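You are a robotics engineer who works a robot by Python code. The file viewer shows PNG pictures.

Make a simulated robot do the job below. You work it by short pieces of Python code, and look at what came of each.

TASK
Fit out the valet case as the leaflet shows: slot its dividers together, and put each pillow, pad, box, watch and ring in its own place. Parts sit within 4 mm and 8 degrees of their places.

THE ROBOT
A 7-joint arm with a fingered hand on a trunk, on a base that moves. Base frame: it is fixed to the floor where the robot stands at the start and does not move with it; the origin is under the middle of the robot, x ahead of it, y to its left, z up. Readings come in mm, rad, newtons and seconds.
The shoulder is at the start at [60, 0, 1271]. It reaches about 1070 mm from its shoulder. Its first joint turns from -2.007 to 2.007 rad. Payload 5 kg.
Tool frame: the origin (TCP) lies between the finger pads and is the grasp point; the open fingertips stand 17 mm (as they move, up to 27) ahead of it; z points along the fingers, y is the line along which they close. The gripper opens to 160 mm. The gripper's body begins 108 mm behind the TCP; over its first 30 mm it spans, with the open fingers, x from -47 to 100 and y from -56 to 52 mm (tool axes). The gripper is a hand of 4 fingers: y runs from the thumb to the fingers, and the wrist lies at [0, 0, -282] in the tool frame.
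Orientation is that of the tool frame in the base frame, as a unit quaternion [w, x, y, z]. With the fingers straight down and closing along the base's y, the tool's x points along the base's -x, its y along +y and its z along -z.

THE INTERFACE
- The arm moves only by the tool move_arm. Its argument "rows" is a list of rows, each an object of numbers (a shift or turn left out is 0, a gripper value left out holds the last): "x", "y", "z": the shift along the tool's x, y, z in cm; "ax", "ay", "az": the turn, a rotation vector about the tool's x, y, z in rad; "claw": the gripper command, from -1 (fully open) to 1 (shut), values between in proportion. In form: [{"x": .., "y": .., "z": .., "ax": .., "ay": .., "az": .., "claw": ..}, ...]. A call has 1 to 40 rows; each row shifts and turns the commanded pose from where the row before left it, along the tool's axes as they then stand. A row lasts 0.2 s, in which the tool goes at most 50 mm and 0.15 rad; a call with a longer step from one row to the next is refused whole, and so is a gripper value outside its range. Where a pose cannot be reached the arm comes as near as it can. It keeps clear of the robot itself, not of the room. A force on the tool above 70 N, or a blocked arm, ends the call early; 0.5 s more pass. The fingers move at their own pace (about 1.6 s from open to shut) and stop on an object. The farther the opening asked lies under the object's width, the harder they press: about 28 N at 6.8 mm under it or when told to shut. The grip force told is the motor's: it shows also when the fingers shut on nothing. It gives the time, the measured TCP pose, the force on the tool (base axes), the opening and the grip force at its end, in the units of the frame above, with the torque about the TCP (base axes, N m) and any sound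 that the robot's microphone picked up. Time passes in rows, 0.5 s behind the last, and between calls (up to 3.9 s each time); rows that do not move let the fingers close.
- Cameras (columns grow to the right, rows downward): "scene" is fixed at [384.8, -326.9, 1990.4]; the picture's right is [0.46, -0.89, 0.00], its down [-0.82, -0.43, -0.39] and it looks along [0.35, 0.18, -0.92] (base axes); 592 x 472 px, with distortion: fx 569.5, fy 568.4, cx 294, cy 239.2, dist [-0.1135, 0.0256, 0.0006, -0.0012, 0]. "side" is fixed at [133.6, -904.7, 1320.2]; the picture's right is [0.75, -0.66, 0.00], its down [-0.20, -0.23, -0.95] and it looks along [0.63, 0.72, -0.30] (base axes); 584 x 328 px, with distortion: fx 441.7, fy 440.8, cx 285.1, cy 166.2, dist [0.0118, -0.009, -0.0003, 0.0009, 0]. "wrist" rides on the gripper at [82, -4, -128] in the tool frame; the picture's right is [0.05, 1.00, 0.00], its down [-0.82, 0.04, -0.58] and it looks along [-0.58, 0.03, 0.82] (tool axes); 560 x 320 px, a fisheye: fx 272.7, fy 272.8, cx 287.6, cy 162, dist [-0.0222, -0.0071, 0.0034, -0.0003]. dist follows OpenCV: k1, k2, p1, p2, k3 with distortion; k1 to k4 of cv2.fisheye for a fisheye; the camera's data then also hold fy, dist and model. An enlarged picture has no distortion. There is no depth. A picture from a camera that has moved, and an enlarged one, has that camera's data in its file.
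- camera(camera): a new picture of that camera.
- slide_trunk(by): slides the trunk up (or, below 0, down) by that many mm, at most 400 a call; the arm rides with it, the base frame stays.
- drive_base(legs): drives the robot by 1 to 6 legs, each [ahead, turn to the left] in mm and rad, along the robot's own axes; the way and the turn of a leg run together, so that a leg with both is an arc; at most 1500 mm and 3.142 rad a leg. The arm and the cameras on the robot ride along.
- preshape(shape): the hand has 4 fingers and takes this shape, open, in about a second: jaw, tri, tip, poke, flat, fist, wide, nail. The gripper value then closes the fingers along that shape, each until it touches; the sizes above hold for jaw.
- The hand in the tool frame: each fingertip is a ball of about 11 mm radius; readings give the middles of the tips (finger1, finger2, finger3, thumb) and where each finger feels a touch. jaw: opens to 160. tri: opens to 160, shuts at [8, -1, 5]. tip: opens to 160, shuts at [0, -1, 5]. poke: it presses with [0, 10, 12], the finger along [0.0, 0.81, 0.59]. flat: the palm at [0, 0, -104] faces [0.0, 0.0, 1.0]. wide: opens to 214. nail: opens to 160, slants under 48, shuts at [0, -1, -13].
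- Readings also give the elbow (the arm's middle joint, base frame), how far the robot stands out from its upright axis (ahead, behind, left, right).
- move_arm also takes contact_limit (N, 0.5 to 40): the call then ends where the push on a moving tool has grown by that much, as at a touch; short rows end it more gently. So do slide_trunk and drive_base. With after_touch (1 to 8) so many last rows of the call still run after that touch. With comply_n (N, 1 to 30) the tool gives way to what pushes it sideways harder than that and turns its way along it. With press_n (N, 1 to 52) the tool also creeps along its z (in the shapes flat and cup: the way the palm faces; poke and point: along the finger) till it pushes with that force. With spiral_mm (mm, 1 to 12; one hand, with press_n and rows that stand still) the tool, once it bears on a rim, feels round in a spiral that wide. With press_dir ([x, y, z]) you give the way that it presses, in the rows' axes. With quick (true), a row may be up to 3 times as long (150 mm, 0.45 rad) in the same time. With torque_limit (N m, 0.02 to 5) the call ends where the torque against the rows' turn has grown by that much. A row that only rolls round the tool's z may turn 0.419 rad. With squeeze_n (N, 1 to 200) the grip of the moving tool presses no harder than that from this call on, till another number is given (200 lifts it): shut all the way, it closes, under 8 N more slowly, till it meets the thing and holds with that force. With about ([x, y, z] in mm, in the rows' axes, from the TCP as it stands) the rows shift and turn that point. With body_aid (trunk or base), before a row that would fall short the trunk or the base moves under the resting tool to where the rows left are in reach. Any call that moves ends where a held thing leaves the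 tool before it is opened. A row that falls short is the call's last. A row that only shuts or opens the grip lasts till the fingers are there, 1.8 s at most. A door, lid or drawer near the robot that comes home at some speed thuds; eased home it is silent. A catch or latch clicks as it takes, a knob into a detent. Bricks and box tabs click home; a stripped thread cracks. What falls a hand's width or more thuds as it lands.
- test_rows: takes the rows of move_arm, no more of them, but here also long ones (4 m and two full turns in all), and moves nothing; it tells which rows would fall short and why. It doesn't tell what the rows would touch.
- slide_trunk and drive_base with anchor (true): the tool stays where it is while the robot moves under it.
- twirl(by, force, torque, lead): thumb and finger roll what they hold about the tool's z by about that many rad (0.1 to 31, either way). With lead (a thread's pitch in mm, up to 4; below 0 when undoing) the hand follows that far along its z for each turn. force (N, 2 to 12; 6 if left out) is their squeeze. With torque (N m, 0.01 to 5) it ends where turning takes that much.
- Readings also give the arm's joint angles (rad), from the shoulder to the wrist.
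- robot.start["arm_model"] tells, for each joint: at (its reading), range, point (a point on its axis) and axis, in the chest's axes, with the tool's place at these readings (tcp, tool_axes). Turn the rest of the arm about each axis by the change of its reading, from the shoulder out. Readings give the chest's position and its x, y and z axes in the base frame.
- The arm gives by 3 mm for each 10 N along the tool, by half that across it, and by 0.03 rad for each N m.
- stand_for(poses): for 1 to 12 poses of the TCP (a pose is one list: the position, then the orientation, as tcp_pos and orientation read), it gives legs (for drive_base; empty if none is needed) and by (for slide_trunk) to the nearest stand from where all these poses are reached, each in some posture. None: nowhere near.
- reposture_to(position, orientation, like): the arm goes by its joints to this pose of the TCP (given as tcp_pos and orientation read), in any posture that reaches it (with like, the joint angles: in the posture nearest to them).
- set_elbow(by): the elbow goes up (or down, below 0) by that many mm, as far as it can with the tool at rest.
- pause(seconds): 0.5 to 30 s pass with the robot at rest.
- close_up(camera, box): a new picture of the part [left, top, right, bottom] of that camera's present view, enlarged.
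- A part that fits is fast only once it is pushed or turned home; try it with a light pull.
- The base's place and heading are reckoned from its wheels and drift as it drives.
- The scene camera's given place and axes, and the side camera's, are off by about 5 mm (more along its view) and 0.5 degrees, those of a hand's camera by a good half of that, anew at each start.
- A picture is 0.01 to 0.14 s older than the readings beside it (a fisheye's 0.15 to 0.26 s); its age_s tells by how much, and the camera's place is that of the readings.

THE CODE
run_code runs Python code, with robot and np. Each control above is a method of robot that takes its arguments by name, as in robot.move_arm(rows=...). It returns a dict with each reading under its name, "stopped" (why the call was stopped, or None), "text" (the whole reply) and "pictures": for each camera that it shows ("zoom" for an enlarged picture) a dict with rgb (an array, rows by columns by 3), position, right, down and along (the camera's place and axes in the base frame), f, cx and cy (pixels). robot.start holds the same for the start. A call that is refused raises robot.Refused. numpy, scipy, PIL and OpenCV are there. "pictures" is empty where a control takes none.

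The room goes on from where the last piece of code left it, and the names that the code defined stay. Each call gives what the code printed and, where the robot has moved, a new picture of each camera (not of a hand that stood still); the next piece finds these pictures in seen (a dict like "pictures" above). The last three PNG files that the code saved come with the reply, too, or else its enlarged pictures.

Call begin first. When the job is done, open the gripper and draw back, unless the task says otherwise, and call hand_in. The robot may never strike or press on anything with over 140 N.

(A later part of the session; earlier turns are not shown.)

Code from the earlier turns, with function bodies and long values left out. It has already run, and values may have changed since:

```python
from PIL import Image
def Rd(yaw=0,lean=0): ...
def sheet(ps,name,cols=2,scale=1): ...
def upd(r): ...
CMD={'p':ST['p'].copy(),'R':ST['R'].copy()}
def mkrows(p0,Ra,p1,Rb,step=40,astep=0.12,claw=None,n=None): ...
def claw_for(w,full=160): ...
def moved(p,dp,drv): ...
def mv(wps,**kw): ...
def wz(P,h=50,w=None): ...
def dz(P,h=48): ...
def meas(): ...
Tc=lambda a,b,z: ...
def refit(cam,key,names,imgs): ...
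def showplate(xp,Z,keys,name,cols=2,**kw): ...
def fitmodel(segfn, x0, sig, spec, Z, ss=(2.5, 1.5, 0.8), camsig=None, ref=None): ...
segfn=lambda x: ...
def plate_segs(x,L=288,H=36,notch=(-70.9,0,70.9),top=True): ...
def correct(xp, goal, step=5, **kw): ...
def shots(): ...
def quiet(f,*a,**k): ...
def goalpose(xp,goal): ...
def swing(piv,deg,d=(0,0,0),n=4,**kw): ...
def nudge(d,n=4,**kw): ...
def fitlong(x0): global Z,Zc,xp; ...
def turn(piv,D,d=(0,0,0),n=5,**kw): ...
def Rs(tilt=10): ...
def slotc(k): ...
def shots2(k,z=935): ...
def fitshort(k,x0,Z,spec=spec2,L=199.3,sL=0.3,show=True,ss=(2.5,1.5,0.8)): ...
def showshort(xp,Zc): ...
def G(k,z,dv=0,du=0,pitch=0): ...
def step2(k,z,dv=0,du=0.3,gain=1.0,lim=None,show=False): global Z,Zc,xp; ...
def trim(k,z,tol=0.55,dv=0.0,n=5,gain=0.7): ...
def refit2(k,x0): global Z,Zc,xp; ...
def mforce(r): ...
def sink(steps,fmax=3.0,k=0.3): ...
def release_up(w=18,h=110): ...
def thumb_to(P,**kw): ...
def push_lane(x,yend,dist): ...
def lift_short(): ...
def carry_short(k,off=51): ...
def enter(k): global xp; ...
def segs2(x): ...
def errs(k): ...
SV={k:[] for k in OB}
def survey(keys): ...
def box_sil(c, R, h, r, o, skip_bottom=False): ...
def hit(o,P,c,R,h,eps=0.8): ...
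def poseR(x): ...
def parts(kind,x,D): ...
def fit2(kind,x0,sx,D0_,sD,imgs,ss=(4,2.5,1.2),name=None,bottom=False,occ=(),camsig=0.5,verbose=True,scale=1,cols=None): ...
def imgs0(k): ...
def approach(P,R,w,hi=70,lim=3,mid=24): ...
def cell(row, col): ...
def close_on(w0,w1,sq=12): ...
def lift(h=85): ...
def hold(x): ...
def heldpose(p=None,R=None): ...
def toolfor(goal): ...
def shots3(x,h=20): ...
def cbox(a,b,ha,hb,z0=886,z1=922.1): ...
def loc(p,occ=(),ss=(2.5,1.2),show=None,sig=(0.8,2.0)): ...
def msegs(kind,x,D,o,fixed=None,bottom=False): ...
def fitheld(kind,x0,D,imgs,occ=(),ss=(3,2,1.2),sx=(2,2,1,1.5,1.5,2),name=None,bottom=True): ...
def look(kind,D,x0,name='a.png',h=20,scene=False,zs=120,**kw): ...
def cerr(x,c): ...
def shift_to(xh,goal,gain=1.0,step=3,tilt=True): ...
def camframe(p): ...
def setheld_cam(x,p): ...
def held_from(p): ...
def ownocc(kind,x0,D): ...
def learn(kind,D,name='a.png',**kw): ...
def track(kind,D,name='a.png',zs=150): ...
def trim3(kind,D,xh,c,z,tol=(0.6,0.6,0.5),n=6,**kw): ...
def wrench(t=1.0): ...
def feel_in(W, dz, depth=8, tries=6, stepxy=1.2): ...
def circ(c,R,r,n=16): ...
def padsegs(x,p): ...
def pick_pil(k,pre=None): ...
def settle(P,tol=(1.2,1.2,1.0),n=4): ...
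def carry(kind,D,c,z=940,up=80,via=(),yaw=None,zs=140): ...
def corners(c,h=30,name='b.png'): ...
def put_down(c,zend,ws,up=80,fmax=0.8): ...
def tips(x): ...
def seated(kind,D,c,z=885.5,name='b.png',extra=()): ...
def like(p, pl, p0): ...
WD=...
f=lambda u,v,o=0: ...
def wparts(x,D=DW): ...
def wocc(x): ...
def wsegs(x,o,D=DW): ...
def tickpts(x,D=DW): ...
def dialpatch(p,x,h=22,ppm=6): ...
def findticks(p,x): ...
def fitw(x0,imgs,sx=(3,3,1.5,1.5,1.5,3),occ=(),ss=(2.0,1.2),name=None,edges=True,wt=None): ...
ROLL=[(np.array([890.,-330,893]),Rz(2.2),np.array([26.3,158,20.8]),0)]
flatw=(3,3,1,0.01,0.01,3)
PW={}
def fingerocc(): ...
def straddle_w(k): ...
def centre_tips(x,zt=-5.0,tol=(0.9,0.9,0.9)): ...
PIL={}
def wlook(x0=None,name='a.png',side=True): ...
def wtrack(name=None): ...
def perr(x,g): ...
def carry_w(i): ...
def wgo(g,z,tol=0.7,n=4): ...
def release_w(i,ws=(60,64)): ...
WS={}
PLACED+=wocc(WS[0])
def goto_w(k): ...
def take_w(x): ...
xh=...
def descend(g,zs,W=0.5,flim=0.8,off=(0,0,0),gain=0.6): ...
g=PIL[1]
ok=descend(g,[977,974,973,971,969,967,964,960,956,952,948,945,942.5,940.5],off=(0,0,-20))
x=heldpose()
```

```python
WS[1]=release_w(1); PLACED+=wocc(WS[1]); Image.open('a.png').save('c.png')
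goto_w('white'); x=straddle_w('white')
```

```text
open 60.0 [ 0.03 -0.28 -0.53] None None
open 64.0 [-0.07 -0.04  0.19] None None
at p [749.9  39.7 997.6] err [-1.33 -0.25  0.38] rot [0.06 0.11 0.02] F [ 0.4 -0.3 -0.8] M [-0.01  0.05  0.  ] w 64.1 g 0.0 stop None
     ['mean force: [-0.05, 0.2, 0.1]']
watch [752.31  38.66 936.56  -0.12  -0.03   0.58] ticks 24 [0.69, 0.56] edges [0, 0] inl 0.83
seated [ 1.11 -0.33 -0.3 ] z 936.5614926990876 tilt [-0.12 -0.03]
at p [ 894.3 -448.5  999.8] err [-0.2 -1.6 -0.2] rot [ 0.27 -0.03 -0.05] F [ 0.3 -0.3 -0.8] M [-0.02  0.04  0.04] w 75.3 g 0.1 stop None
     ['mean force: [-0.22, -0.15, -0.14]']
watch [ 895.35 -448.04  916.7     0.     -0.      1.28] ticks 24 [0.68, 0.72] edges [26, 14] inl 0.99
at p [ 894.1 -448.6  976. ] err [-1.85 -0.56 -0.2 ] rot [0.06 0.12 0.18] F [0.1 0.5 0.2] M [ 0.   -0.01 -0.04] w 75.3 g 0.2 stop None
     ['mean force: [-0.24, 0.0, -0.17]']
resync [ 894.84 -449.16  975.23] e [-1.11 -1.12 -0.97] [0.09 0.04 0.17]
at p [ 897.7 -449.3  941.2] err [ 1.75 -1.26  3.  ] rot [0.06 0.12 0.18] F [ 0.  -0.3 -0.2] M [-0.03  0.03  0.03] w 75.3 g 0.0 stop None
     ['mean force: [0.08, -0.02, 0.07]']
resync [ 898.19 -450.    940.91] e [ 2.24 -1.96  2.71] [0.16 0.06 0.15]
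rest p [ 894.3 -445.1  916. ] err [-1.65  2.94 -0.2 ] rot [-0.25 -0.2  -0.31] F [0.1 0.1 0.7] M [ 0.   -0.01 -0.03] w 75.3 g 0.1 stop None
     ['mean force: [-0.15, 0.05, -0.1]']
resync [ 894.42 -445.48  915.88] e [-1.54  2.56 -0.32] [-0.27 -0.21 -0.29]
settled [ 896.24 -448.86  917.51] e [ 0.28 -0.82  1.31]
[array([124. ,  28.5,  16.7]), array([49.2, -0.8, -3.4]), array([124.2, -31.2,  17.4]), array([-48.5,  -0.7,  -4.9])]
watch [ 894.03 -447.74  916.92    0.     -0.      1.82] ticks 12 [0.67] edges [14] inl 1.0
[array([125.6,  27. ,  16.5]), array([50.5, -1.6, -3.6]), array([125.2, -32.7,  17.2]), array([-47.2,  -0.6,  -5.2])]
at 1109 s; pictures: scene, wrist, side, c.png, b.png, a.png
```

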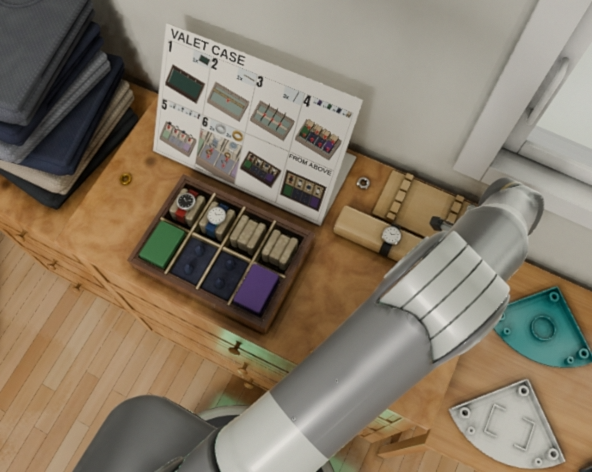

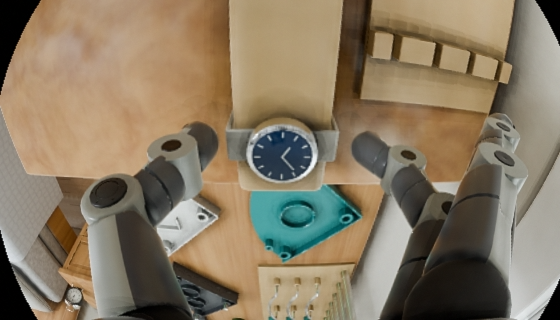

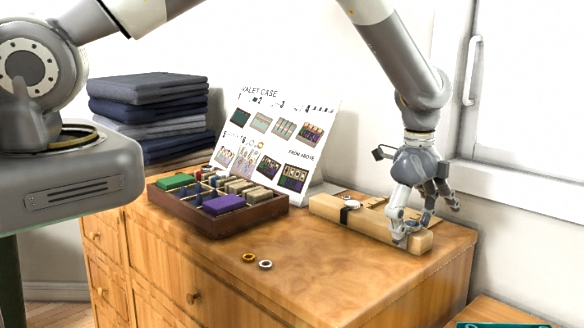

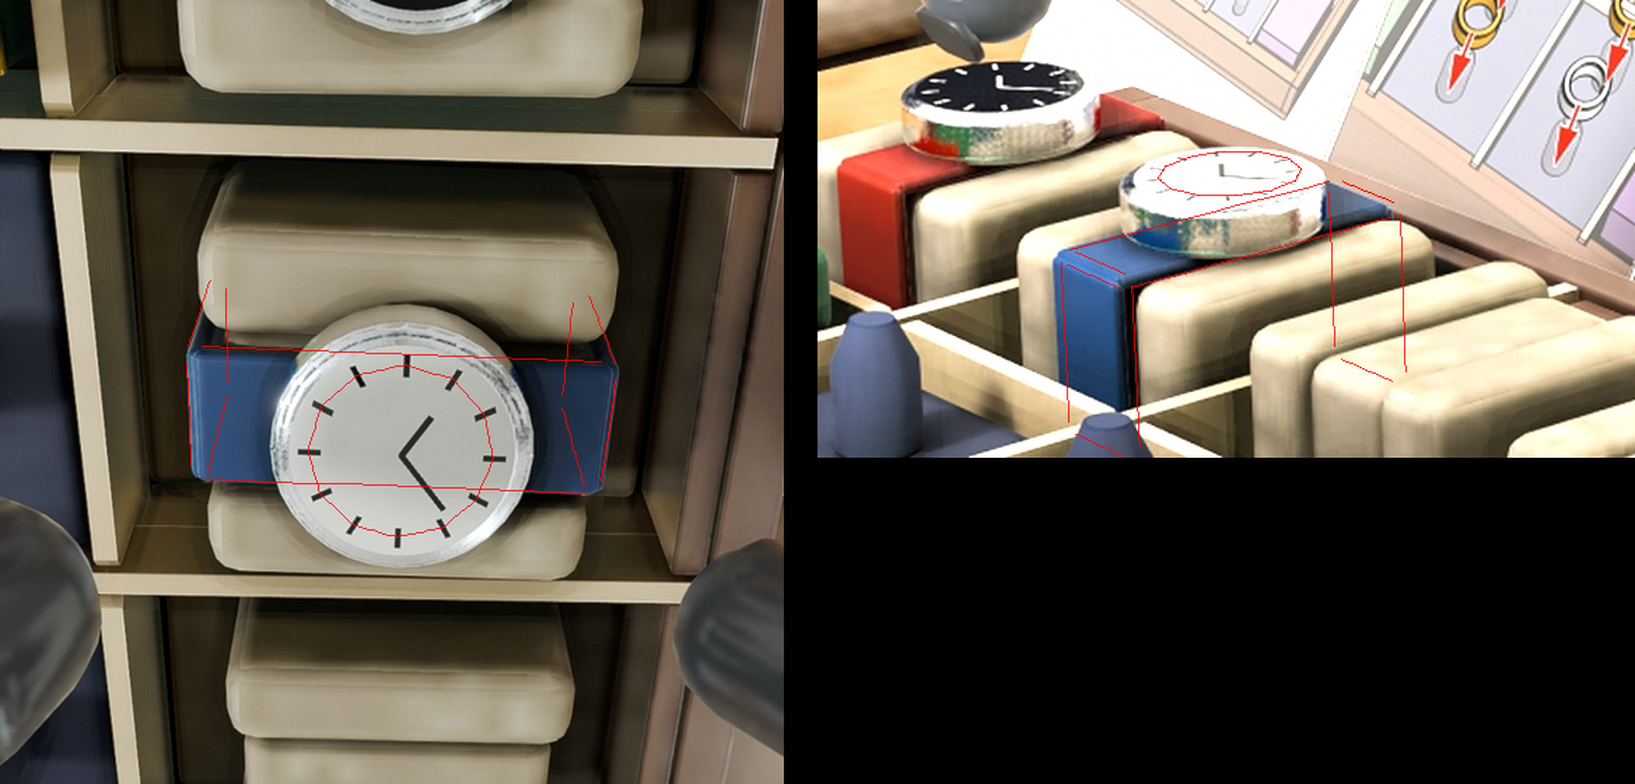

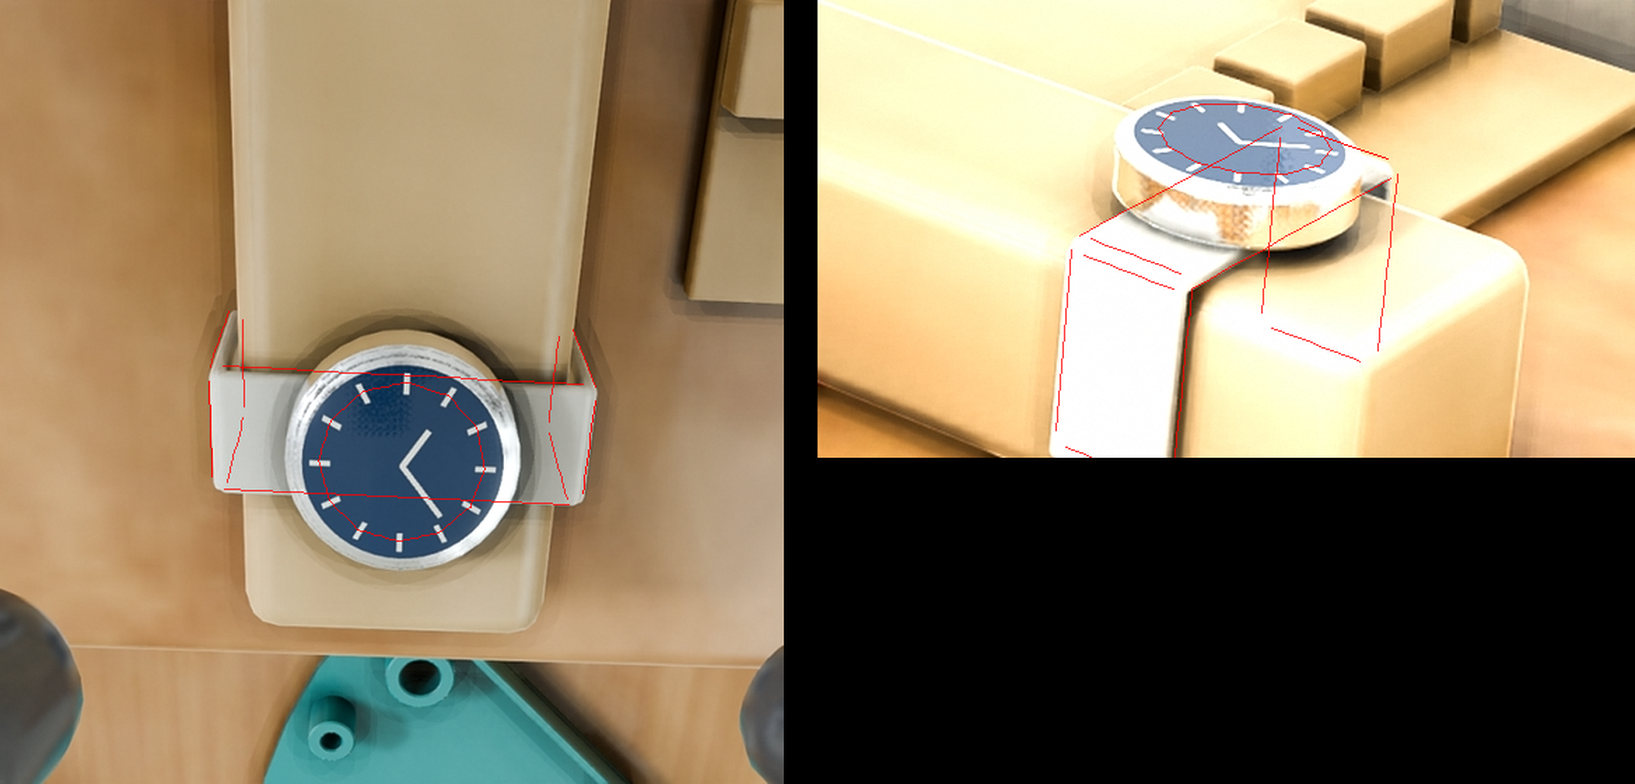

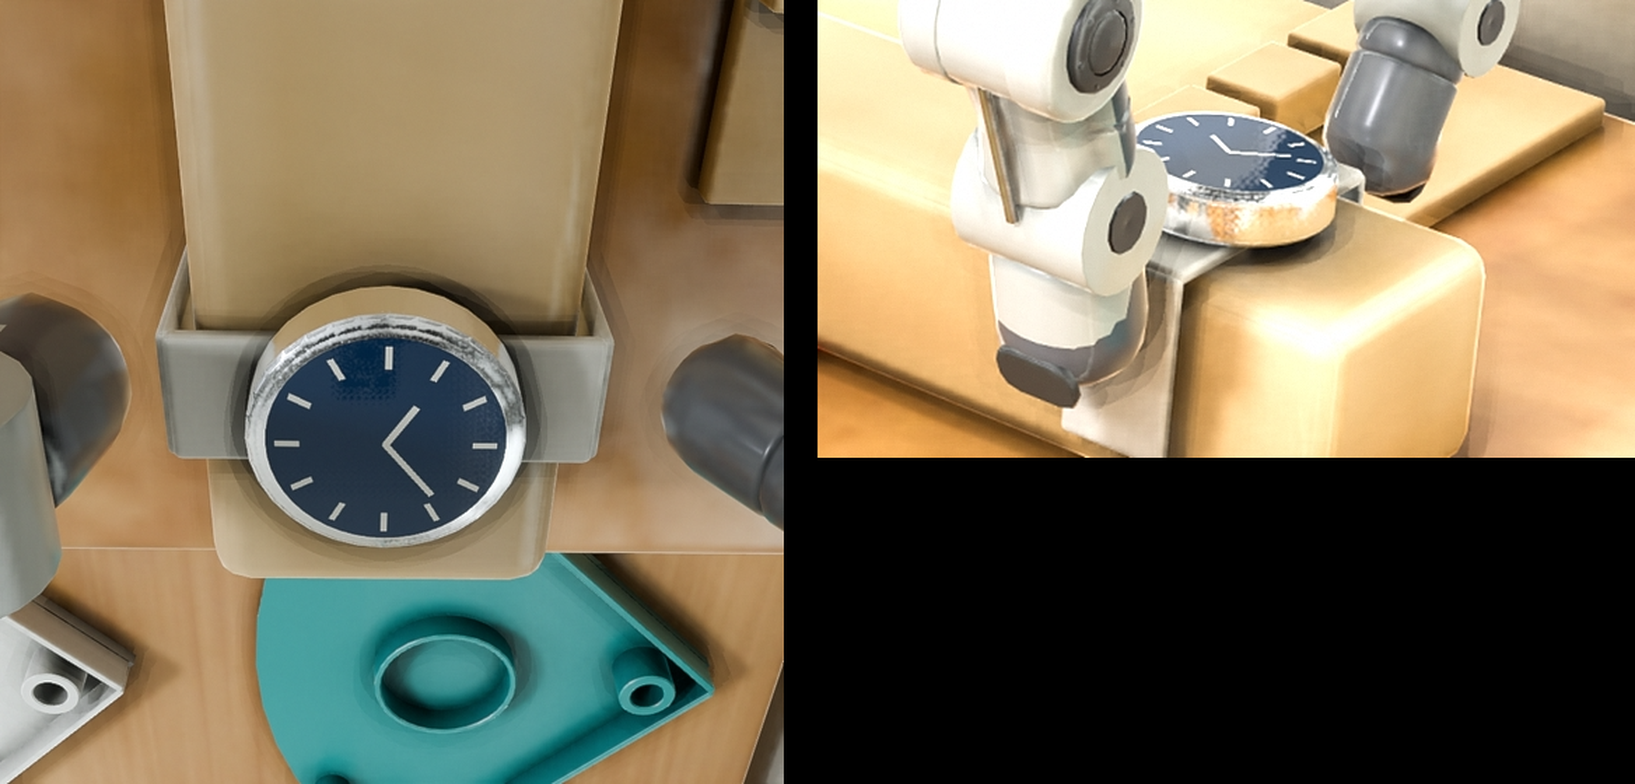

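```python
if take_w(x): xh=carry_w(2)
```

```text
tip err [-0.4  -0.04 -0.61]
grip p [ 894.  -447.8  917. ] err [-0.35 -1.54 -0.19] rot [ 0.02  0.01 -0.02] F [-0.2 -0.5 -0.8] M [-0.01 -0.03  0.  ] w 65.4 g 0.0 stop None
     ['mean force: [0.23, 0.04, 0.03]', "joints allow a turn about the tool's z of: [4.538, -2.967]"]
grip p [ 894.  -447.8  917. ] err [-0.35 -1.54 -0.19] rot [ 0.01  0.17 -0.02] F [-0.8 -0.4 -0.5] M [-0.03  0.01  0.01] w 57.9 g 7.4 stop None
     ['mean force: [0.1, 0.16, 0.19]', 'touch: [-, [-0.6, 30.7, 6.3], -, [-0.1, -31.2, 4.1]]', "joints allow a turn about the tool's z of: [4.538, -2.967]"]
[[29.6, 100.0, 2.1], [0.0, 38.6, 6.6], [-30.4, 100.0, 2.1], [0.7, -42.2, 4.5]]
watch [ 894.22 -445.94  915.79   -0.05   -0.1     1.71] ticks 12 [0.67] edges [5] inl 1.0
at p [ 893.6 -445.5  928.2] err [-0.75  0.76 -0.99] rot [ 0.01  0.17 -0.02] F [-1.5 -0.3 -0.5] M [-0.03  0.04  0.  ] w 57.3 g 7.0 stop None
     ['mean force: [-0.16, 0.1, -0.48]', 'touch: [-, [0.3, 30.2, 5.7], -, [0.4, -31.0, 4.2]]']
watch [ 893.15 -444.85  927.51   -0.23   -0.2     1.97] ticks 23 [0.67, 0.6] edges [7, 6] inl 0.97
at p [ 895.4 -446.3  955.8] err [ 1.05 -0.04 -1.39] rot [ 0.01  0.17 -0.02] F [ 0.1  0.2 -0.2] M [0.   0.03 0.01] w 57.3 g 7.3 stop None
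     ['mean force: [-0.12, 0.2, -0.25]', 'touch: [-, [0.3, 30.9, 6.1], -, [0.3, -31.9, 4.0]]']
at p [ 895.  -446.4 1009.4] err [ 0.65 -0.14  0.21] rot [ 0.02  0.01 -0.02] F [ 0.  -0.3  0.8] M [-0.01 -0.01 -0.01] w 57.3 g 6.5 stop None
     ['mean force: [-0.36, 0.1, -0.65]', 'touch: [-, [-0.3, 30.7, 6.1], -, [-0.7, -31.2, 4.5]]']
at p [754.5 -33.2 982.2] err [-0.21 -1.26 -0.31] rot [ 0.21  0.28 -0.04] F [ 0.1  0.2 -0.9] M [ 0.    0.01 -0.01] w 56.9 g 4.5 stop None
     ['mean force: [-0.08, 0.04, -0.79]', 'touch: [-, [0.5, 31.1, 5.7], -, [0.0, -30.9, 4.3]]']
resync [754.62 -33.29 982.14] e [-0.09 -1.35 -0.37] [ 0.23  0.28 -0.03]
loc [-0.44  2.04 -1.45 -9.35 -1.07  1.09] n 105 inl 0.99
loc [ 0.71  4.12  0.26 -0.08  0.2   0.08] n 59 inl 1.0
watch [754.43 -29.38 982.96   0.39   1.84   1.1 ] ticks 24 [0.62, 0.36] edges [15, 10] inl 0.8
err [-0.    1.57 -0.37]
at 1127 s; pictures: scene, wrist, side, b.png, a.png
```

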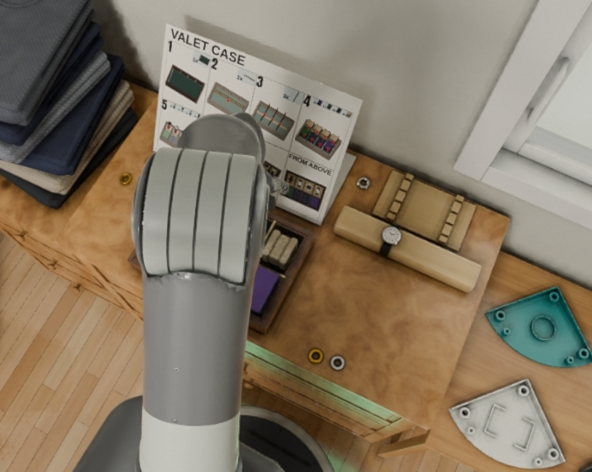

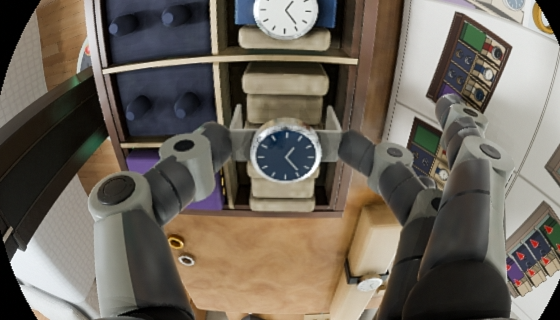

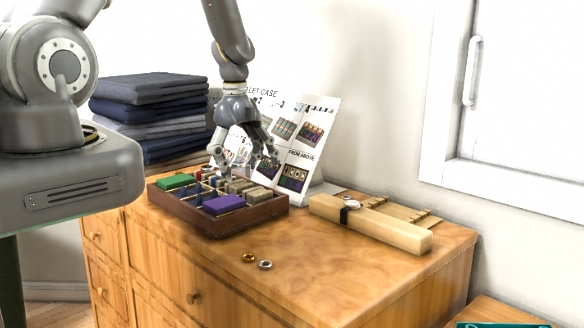

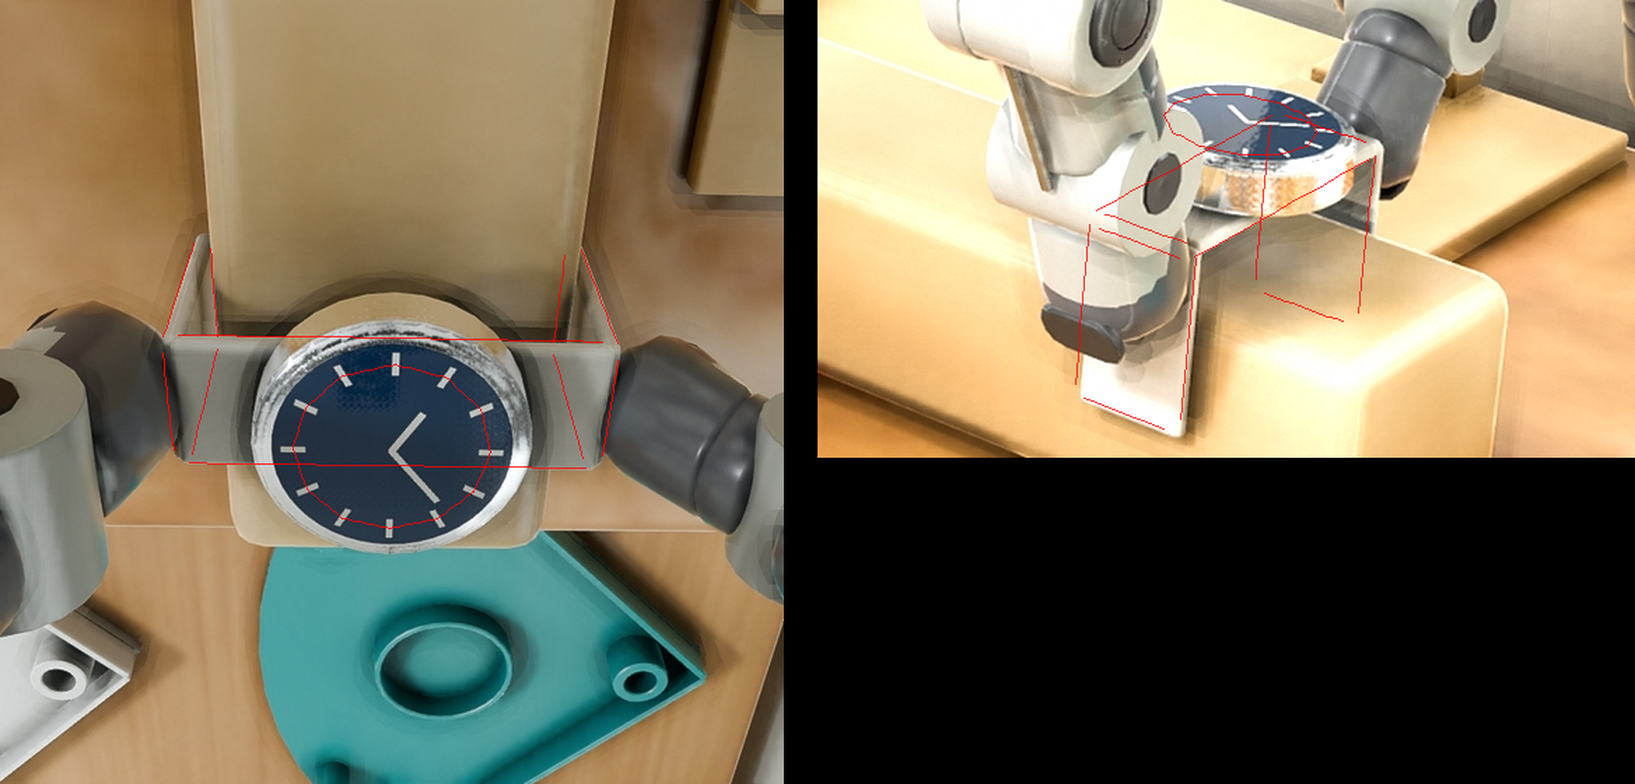

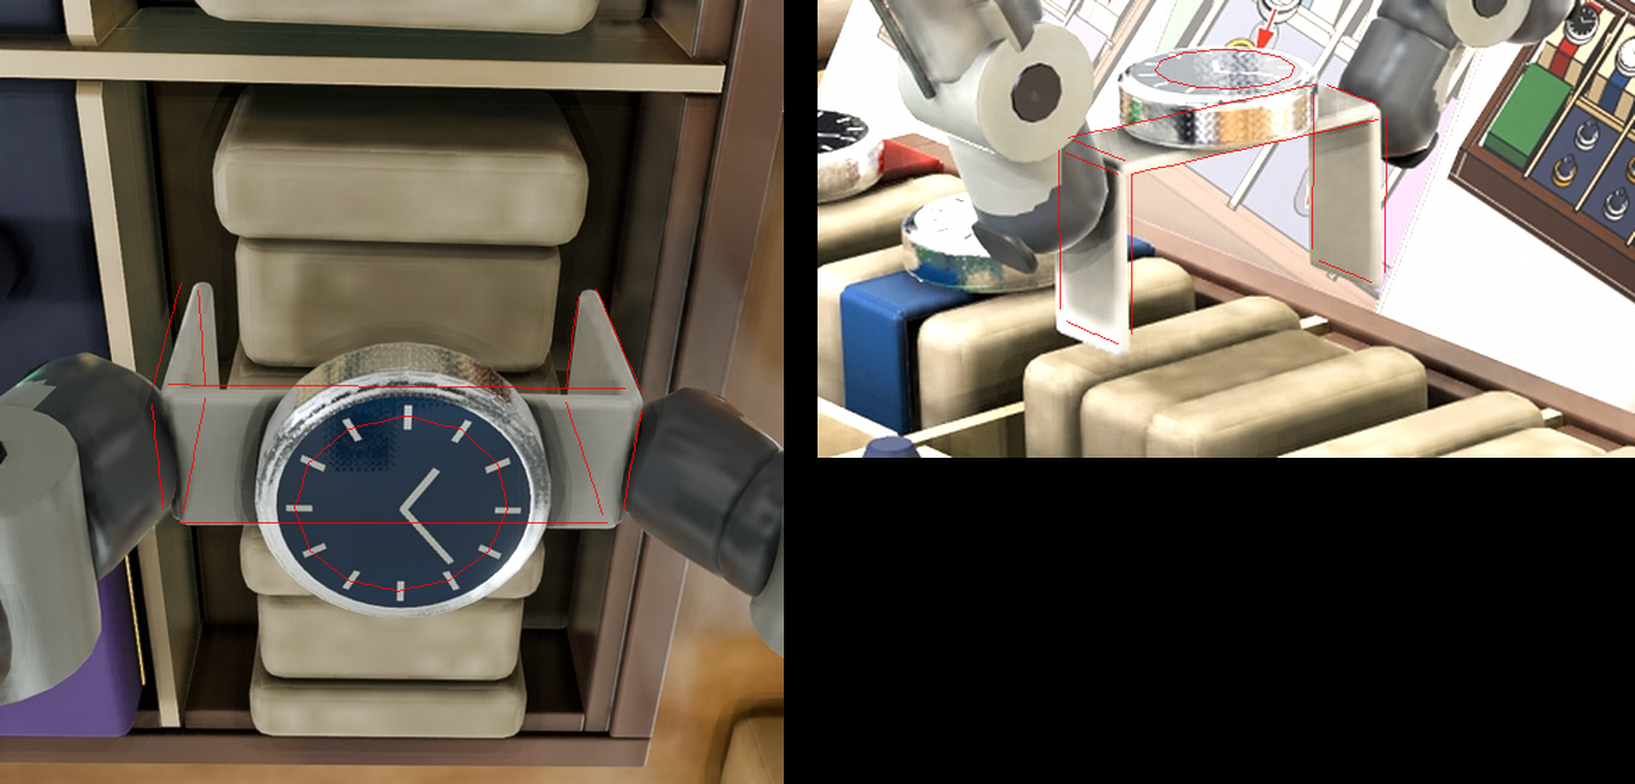

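```python
def dfix(p): return moved(p,np.array([1.55,0.3,-0.2]),np.array([-0.24,0.12,0.0])/1000)
def wlook(x0=None,name='a.png',side=True):
    meas(); x0=heldpose() if x0 is None else x0; fo=fingerocc(); own=wocc(x0)+[(c_,R,h+2,0) for c_,R,h,_ in wparts(x0)]
    w0=wz(x0[:3]-np.array([0,0,25]),150); wl=loc(w0,fo+own); w=like(wz(x0[:3]-np.array([0,0,15]),85),wl,w0); I=[w,dfix(dz(x0[:3]-np.array([0,0,20]),30))]
    x=fitw(x0,I,occ=fo+PLACED,name=name); setheld_cam(x,w); return x
g=PIL[2]; xh=wlook(name='b.png'); print(perr(xh,g), heldpose())
```

```text
loc [-0.44  2.08 -1.58 -9.81 -0.95  0.96] n 105 inl 0.99
watch [754.91 -30.9  981.04  -0.73   0.93   1.18] ticks 24 [0.64, 0.38] edges [17, 14] inl 0.96
[ 0.44  0.04 -0.29] [754.39 -32.3  981.64   0.24   0.27   1.44]
at 1127 s; pictures: b.png
```

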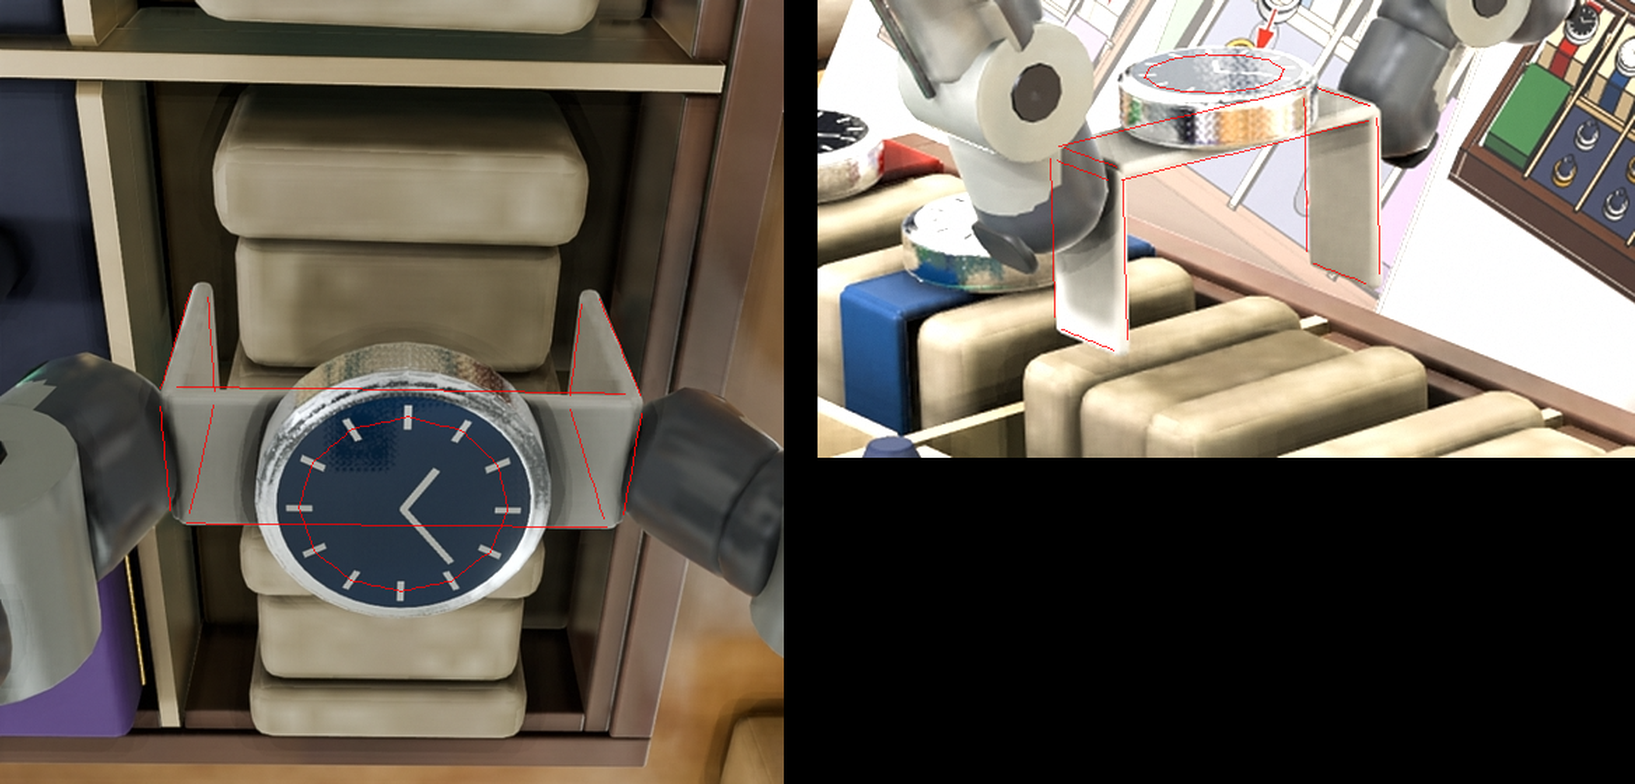

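```python
hold(xh)
ok=descend(g,[977,974,972.5,971,969,967,964,960,956,952,948,945,942.5,940.8],off=(0,0,-20)); print(ok)
x=heldpose(); sheet([wz(x[:3]-np.array([0,0,5]),85),dz(x[:3]-np.array([10,0,10]),28)],'a.png',2,1.4)
```

```text
z 976.8 e [0.4 0.1] F [ 0.   0.  -0.2]
z 974.0 e [ 1.4 -0.5] F [ 0.2 -0.   0.1]
z 972.5 e [-0.7  1.2] F [-0.1 -0.1  0. ]
z 971.4 e [0.2 0.1] F [-0.1  0.2 -0.1]
z 968.7 e [ 0.1 -0.1] F [0.2 0.4 0.1]
z 966.3 e [ 0.8 -0.8] F [-0.4  0.  -0.2]
z 965.6 e [-1.2  0.5] F [-0.2  0.2 -0.2]
z 959.1 e [-0.7 -0.3] F [-0.   0.1 -0.3]
z 956.3 e [ 0.1 -0.1] F [-0.1  0.3 -0. ]
z 951.5 e [-0.8  0.2] F [-0.1  0.2 -0.2]
z 947.6 e [-0.2  0.4] F [-0.2 -0.   0.1]
z 945.1 e [1.  0.6] F [ 0.2  0.1 -0.1]
z 943.1 e [1.5 0.1] F [ 0.1 -0.2 -0. ]
z 941.0 e [ 0.1 -0.9] F [-0.2  0.2  0.2]
True
at 1147 s; pictures: scene, wrist, side, a.png
```

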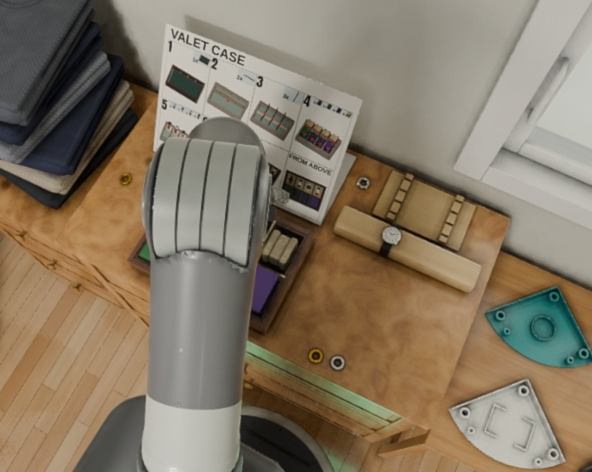

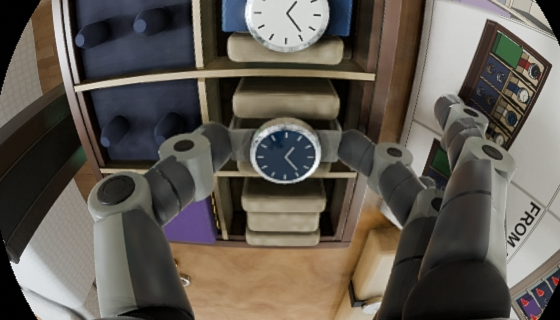

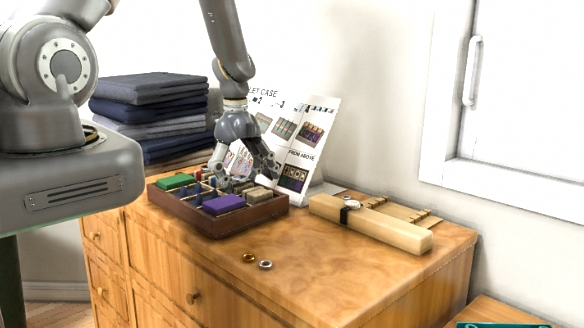

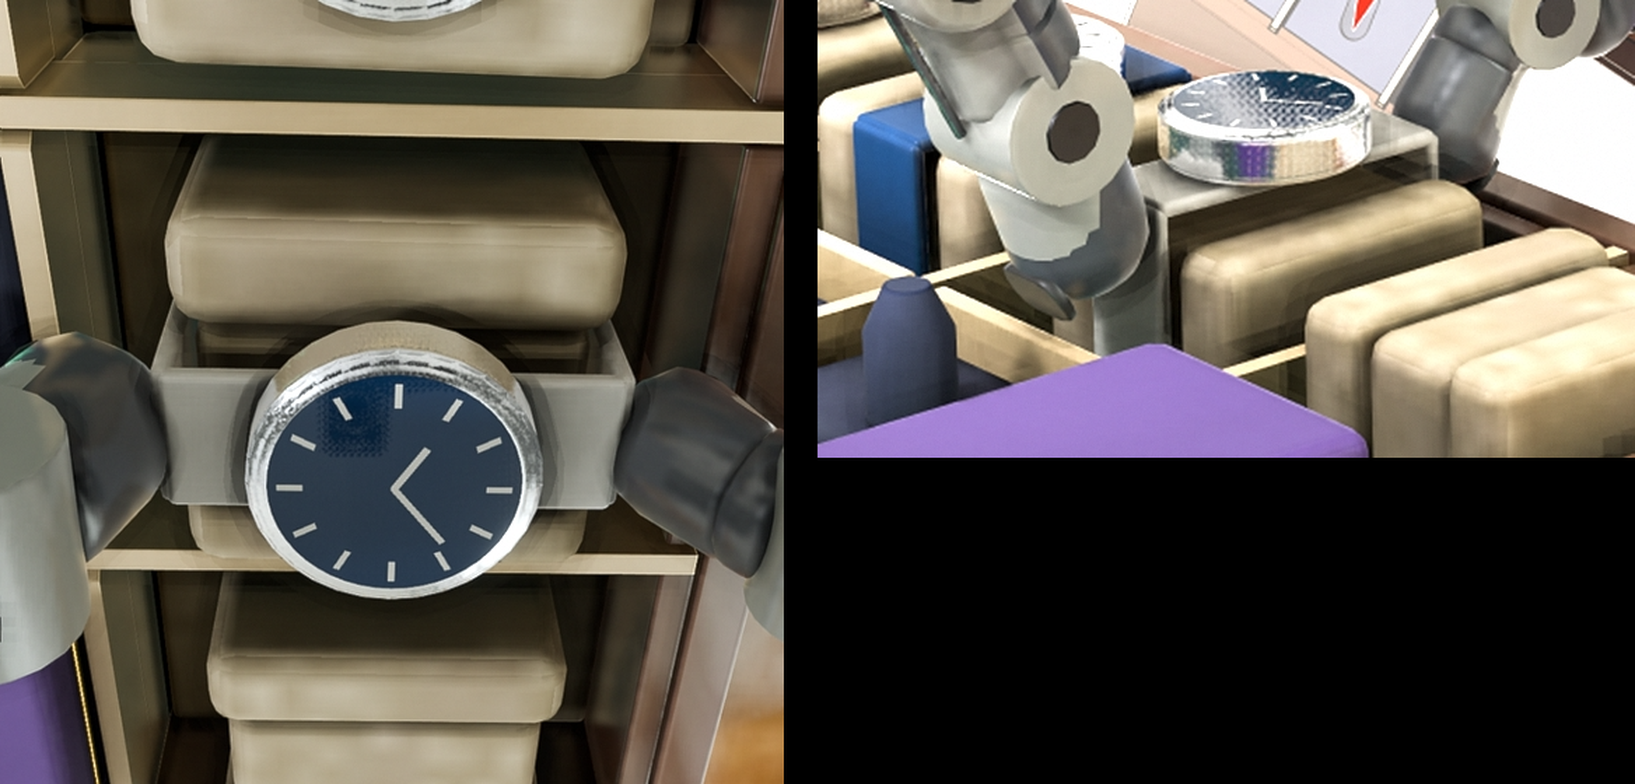

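```python
WS[2]=release_w(2); PLACED+=wocc(WS[2]); Image.open('a.png').save('c.png')
goto_w('black'); x=straddle_w('black')
```

```text
open 59.9 [ 0.09  0.02 -0.67] None None
open 63.0 [0.24 0.17 0.28] None None
at p [754.7 -32.2 995.9] err [ 1.33  1.7  -0.93] rot [-0.03  0.   -0.01] F [ 0.2 -0.2 -0.1] M [ 0.02 -0.01  0.01] w 63.1 g 0.0 stop None
     ['mean force: [-0.15, 0.0, 0.24]']
watch [753.5  -30.97 936.21   0.38   0.28   1.05] ticks 24 [0.69, 0.47] edges [0, 0] inl 1.0
seated [-0.97  0.01 -0.42] z 936.2064766305178 tilt [0.38 0.28]
at p [ 889.  -288.2 1003. ] err [0.5 2.8 3. ] rot [-0.22  0.12 -0.06] F [1.2 0.2 0. ] M [ 0.03  0.01 -0.01] w 75.1 g 0.0 stop None
     ['mean force: [0.0, -0.02, 0.13]']
watch [ 888.94 -291.22  916.37   -0.      0.      1.91] ticks 24 [0.68, 0.64] edges [24, 18] inl 0.99
at p [ 889.1 -289.2  979.3] err [-0.44  2.02  3.1 ] rot [-0.27  0.12  0.04] F [-0.3  0.3  0.2] M [-0.01  0.02  0.  ] w 75.1 g 0.1 stop None
     ['mean force: [0.13, 0.1, 0.35]']
resync [ 889.05 -289.34  979.58] e [-0.49  1.88  3.38] [-0.3   0.12  0.07]
at p [ 890.4 -293.9  936.2] err [ 0.86 -2.68 -2.  ] rot [-0.11 -0.2   0.2 ] F [-0.6  0.4  0.2] M [0.04 0.02 0.01] w 75.1 g 0.0 stop None
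     ['mean force: [0.23, 0.17, -0.06]']
resync [ 890.85 -293.67  936.31] e [ 1.31 -2.45 -1.89] [-0.06 -0.25  0.14]
rest p [ 889.7 -289.9  918.6] err [0.16 1.32 2.4 ] rot [ 0.3   0.05 -0.28] F [ 0.6 -1.  -0.2] M [0.01 0.02 0.02] w 75.1 g 0.0 stop None
     ['mean force: [-0.14, 0.27, -0.09]']
resync [ 889.6  -290.3   918.39] e [0.06 0.92 2.19] [ 0.35  0.02 -0.3 ]
settled [ 889.95 -291.12  916.24] e [0.41 0.1  0.04]
[array([125.4,  29. ,  18.7]), array([48.7,  0.5, -6.1]), array([123.7, -30.7,  18.2]), array([-50.1,   0.2,  -5.4])]
watch [ 891.47 -291.15  916.03   -0.      0.      1.8 ] ticks 12 [0.65] edges [15] inl 0.97
[array([122.8,  29.2,  19.1]), array([46.2,  0.6, -5.7]), array([121.2, -30.5,  18.5]), array([-52.6,   0.2,  -5. ])]
at 1165 s; pictures: scene, wrist, side, c.png, b.png, a.png
```

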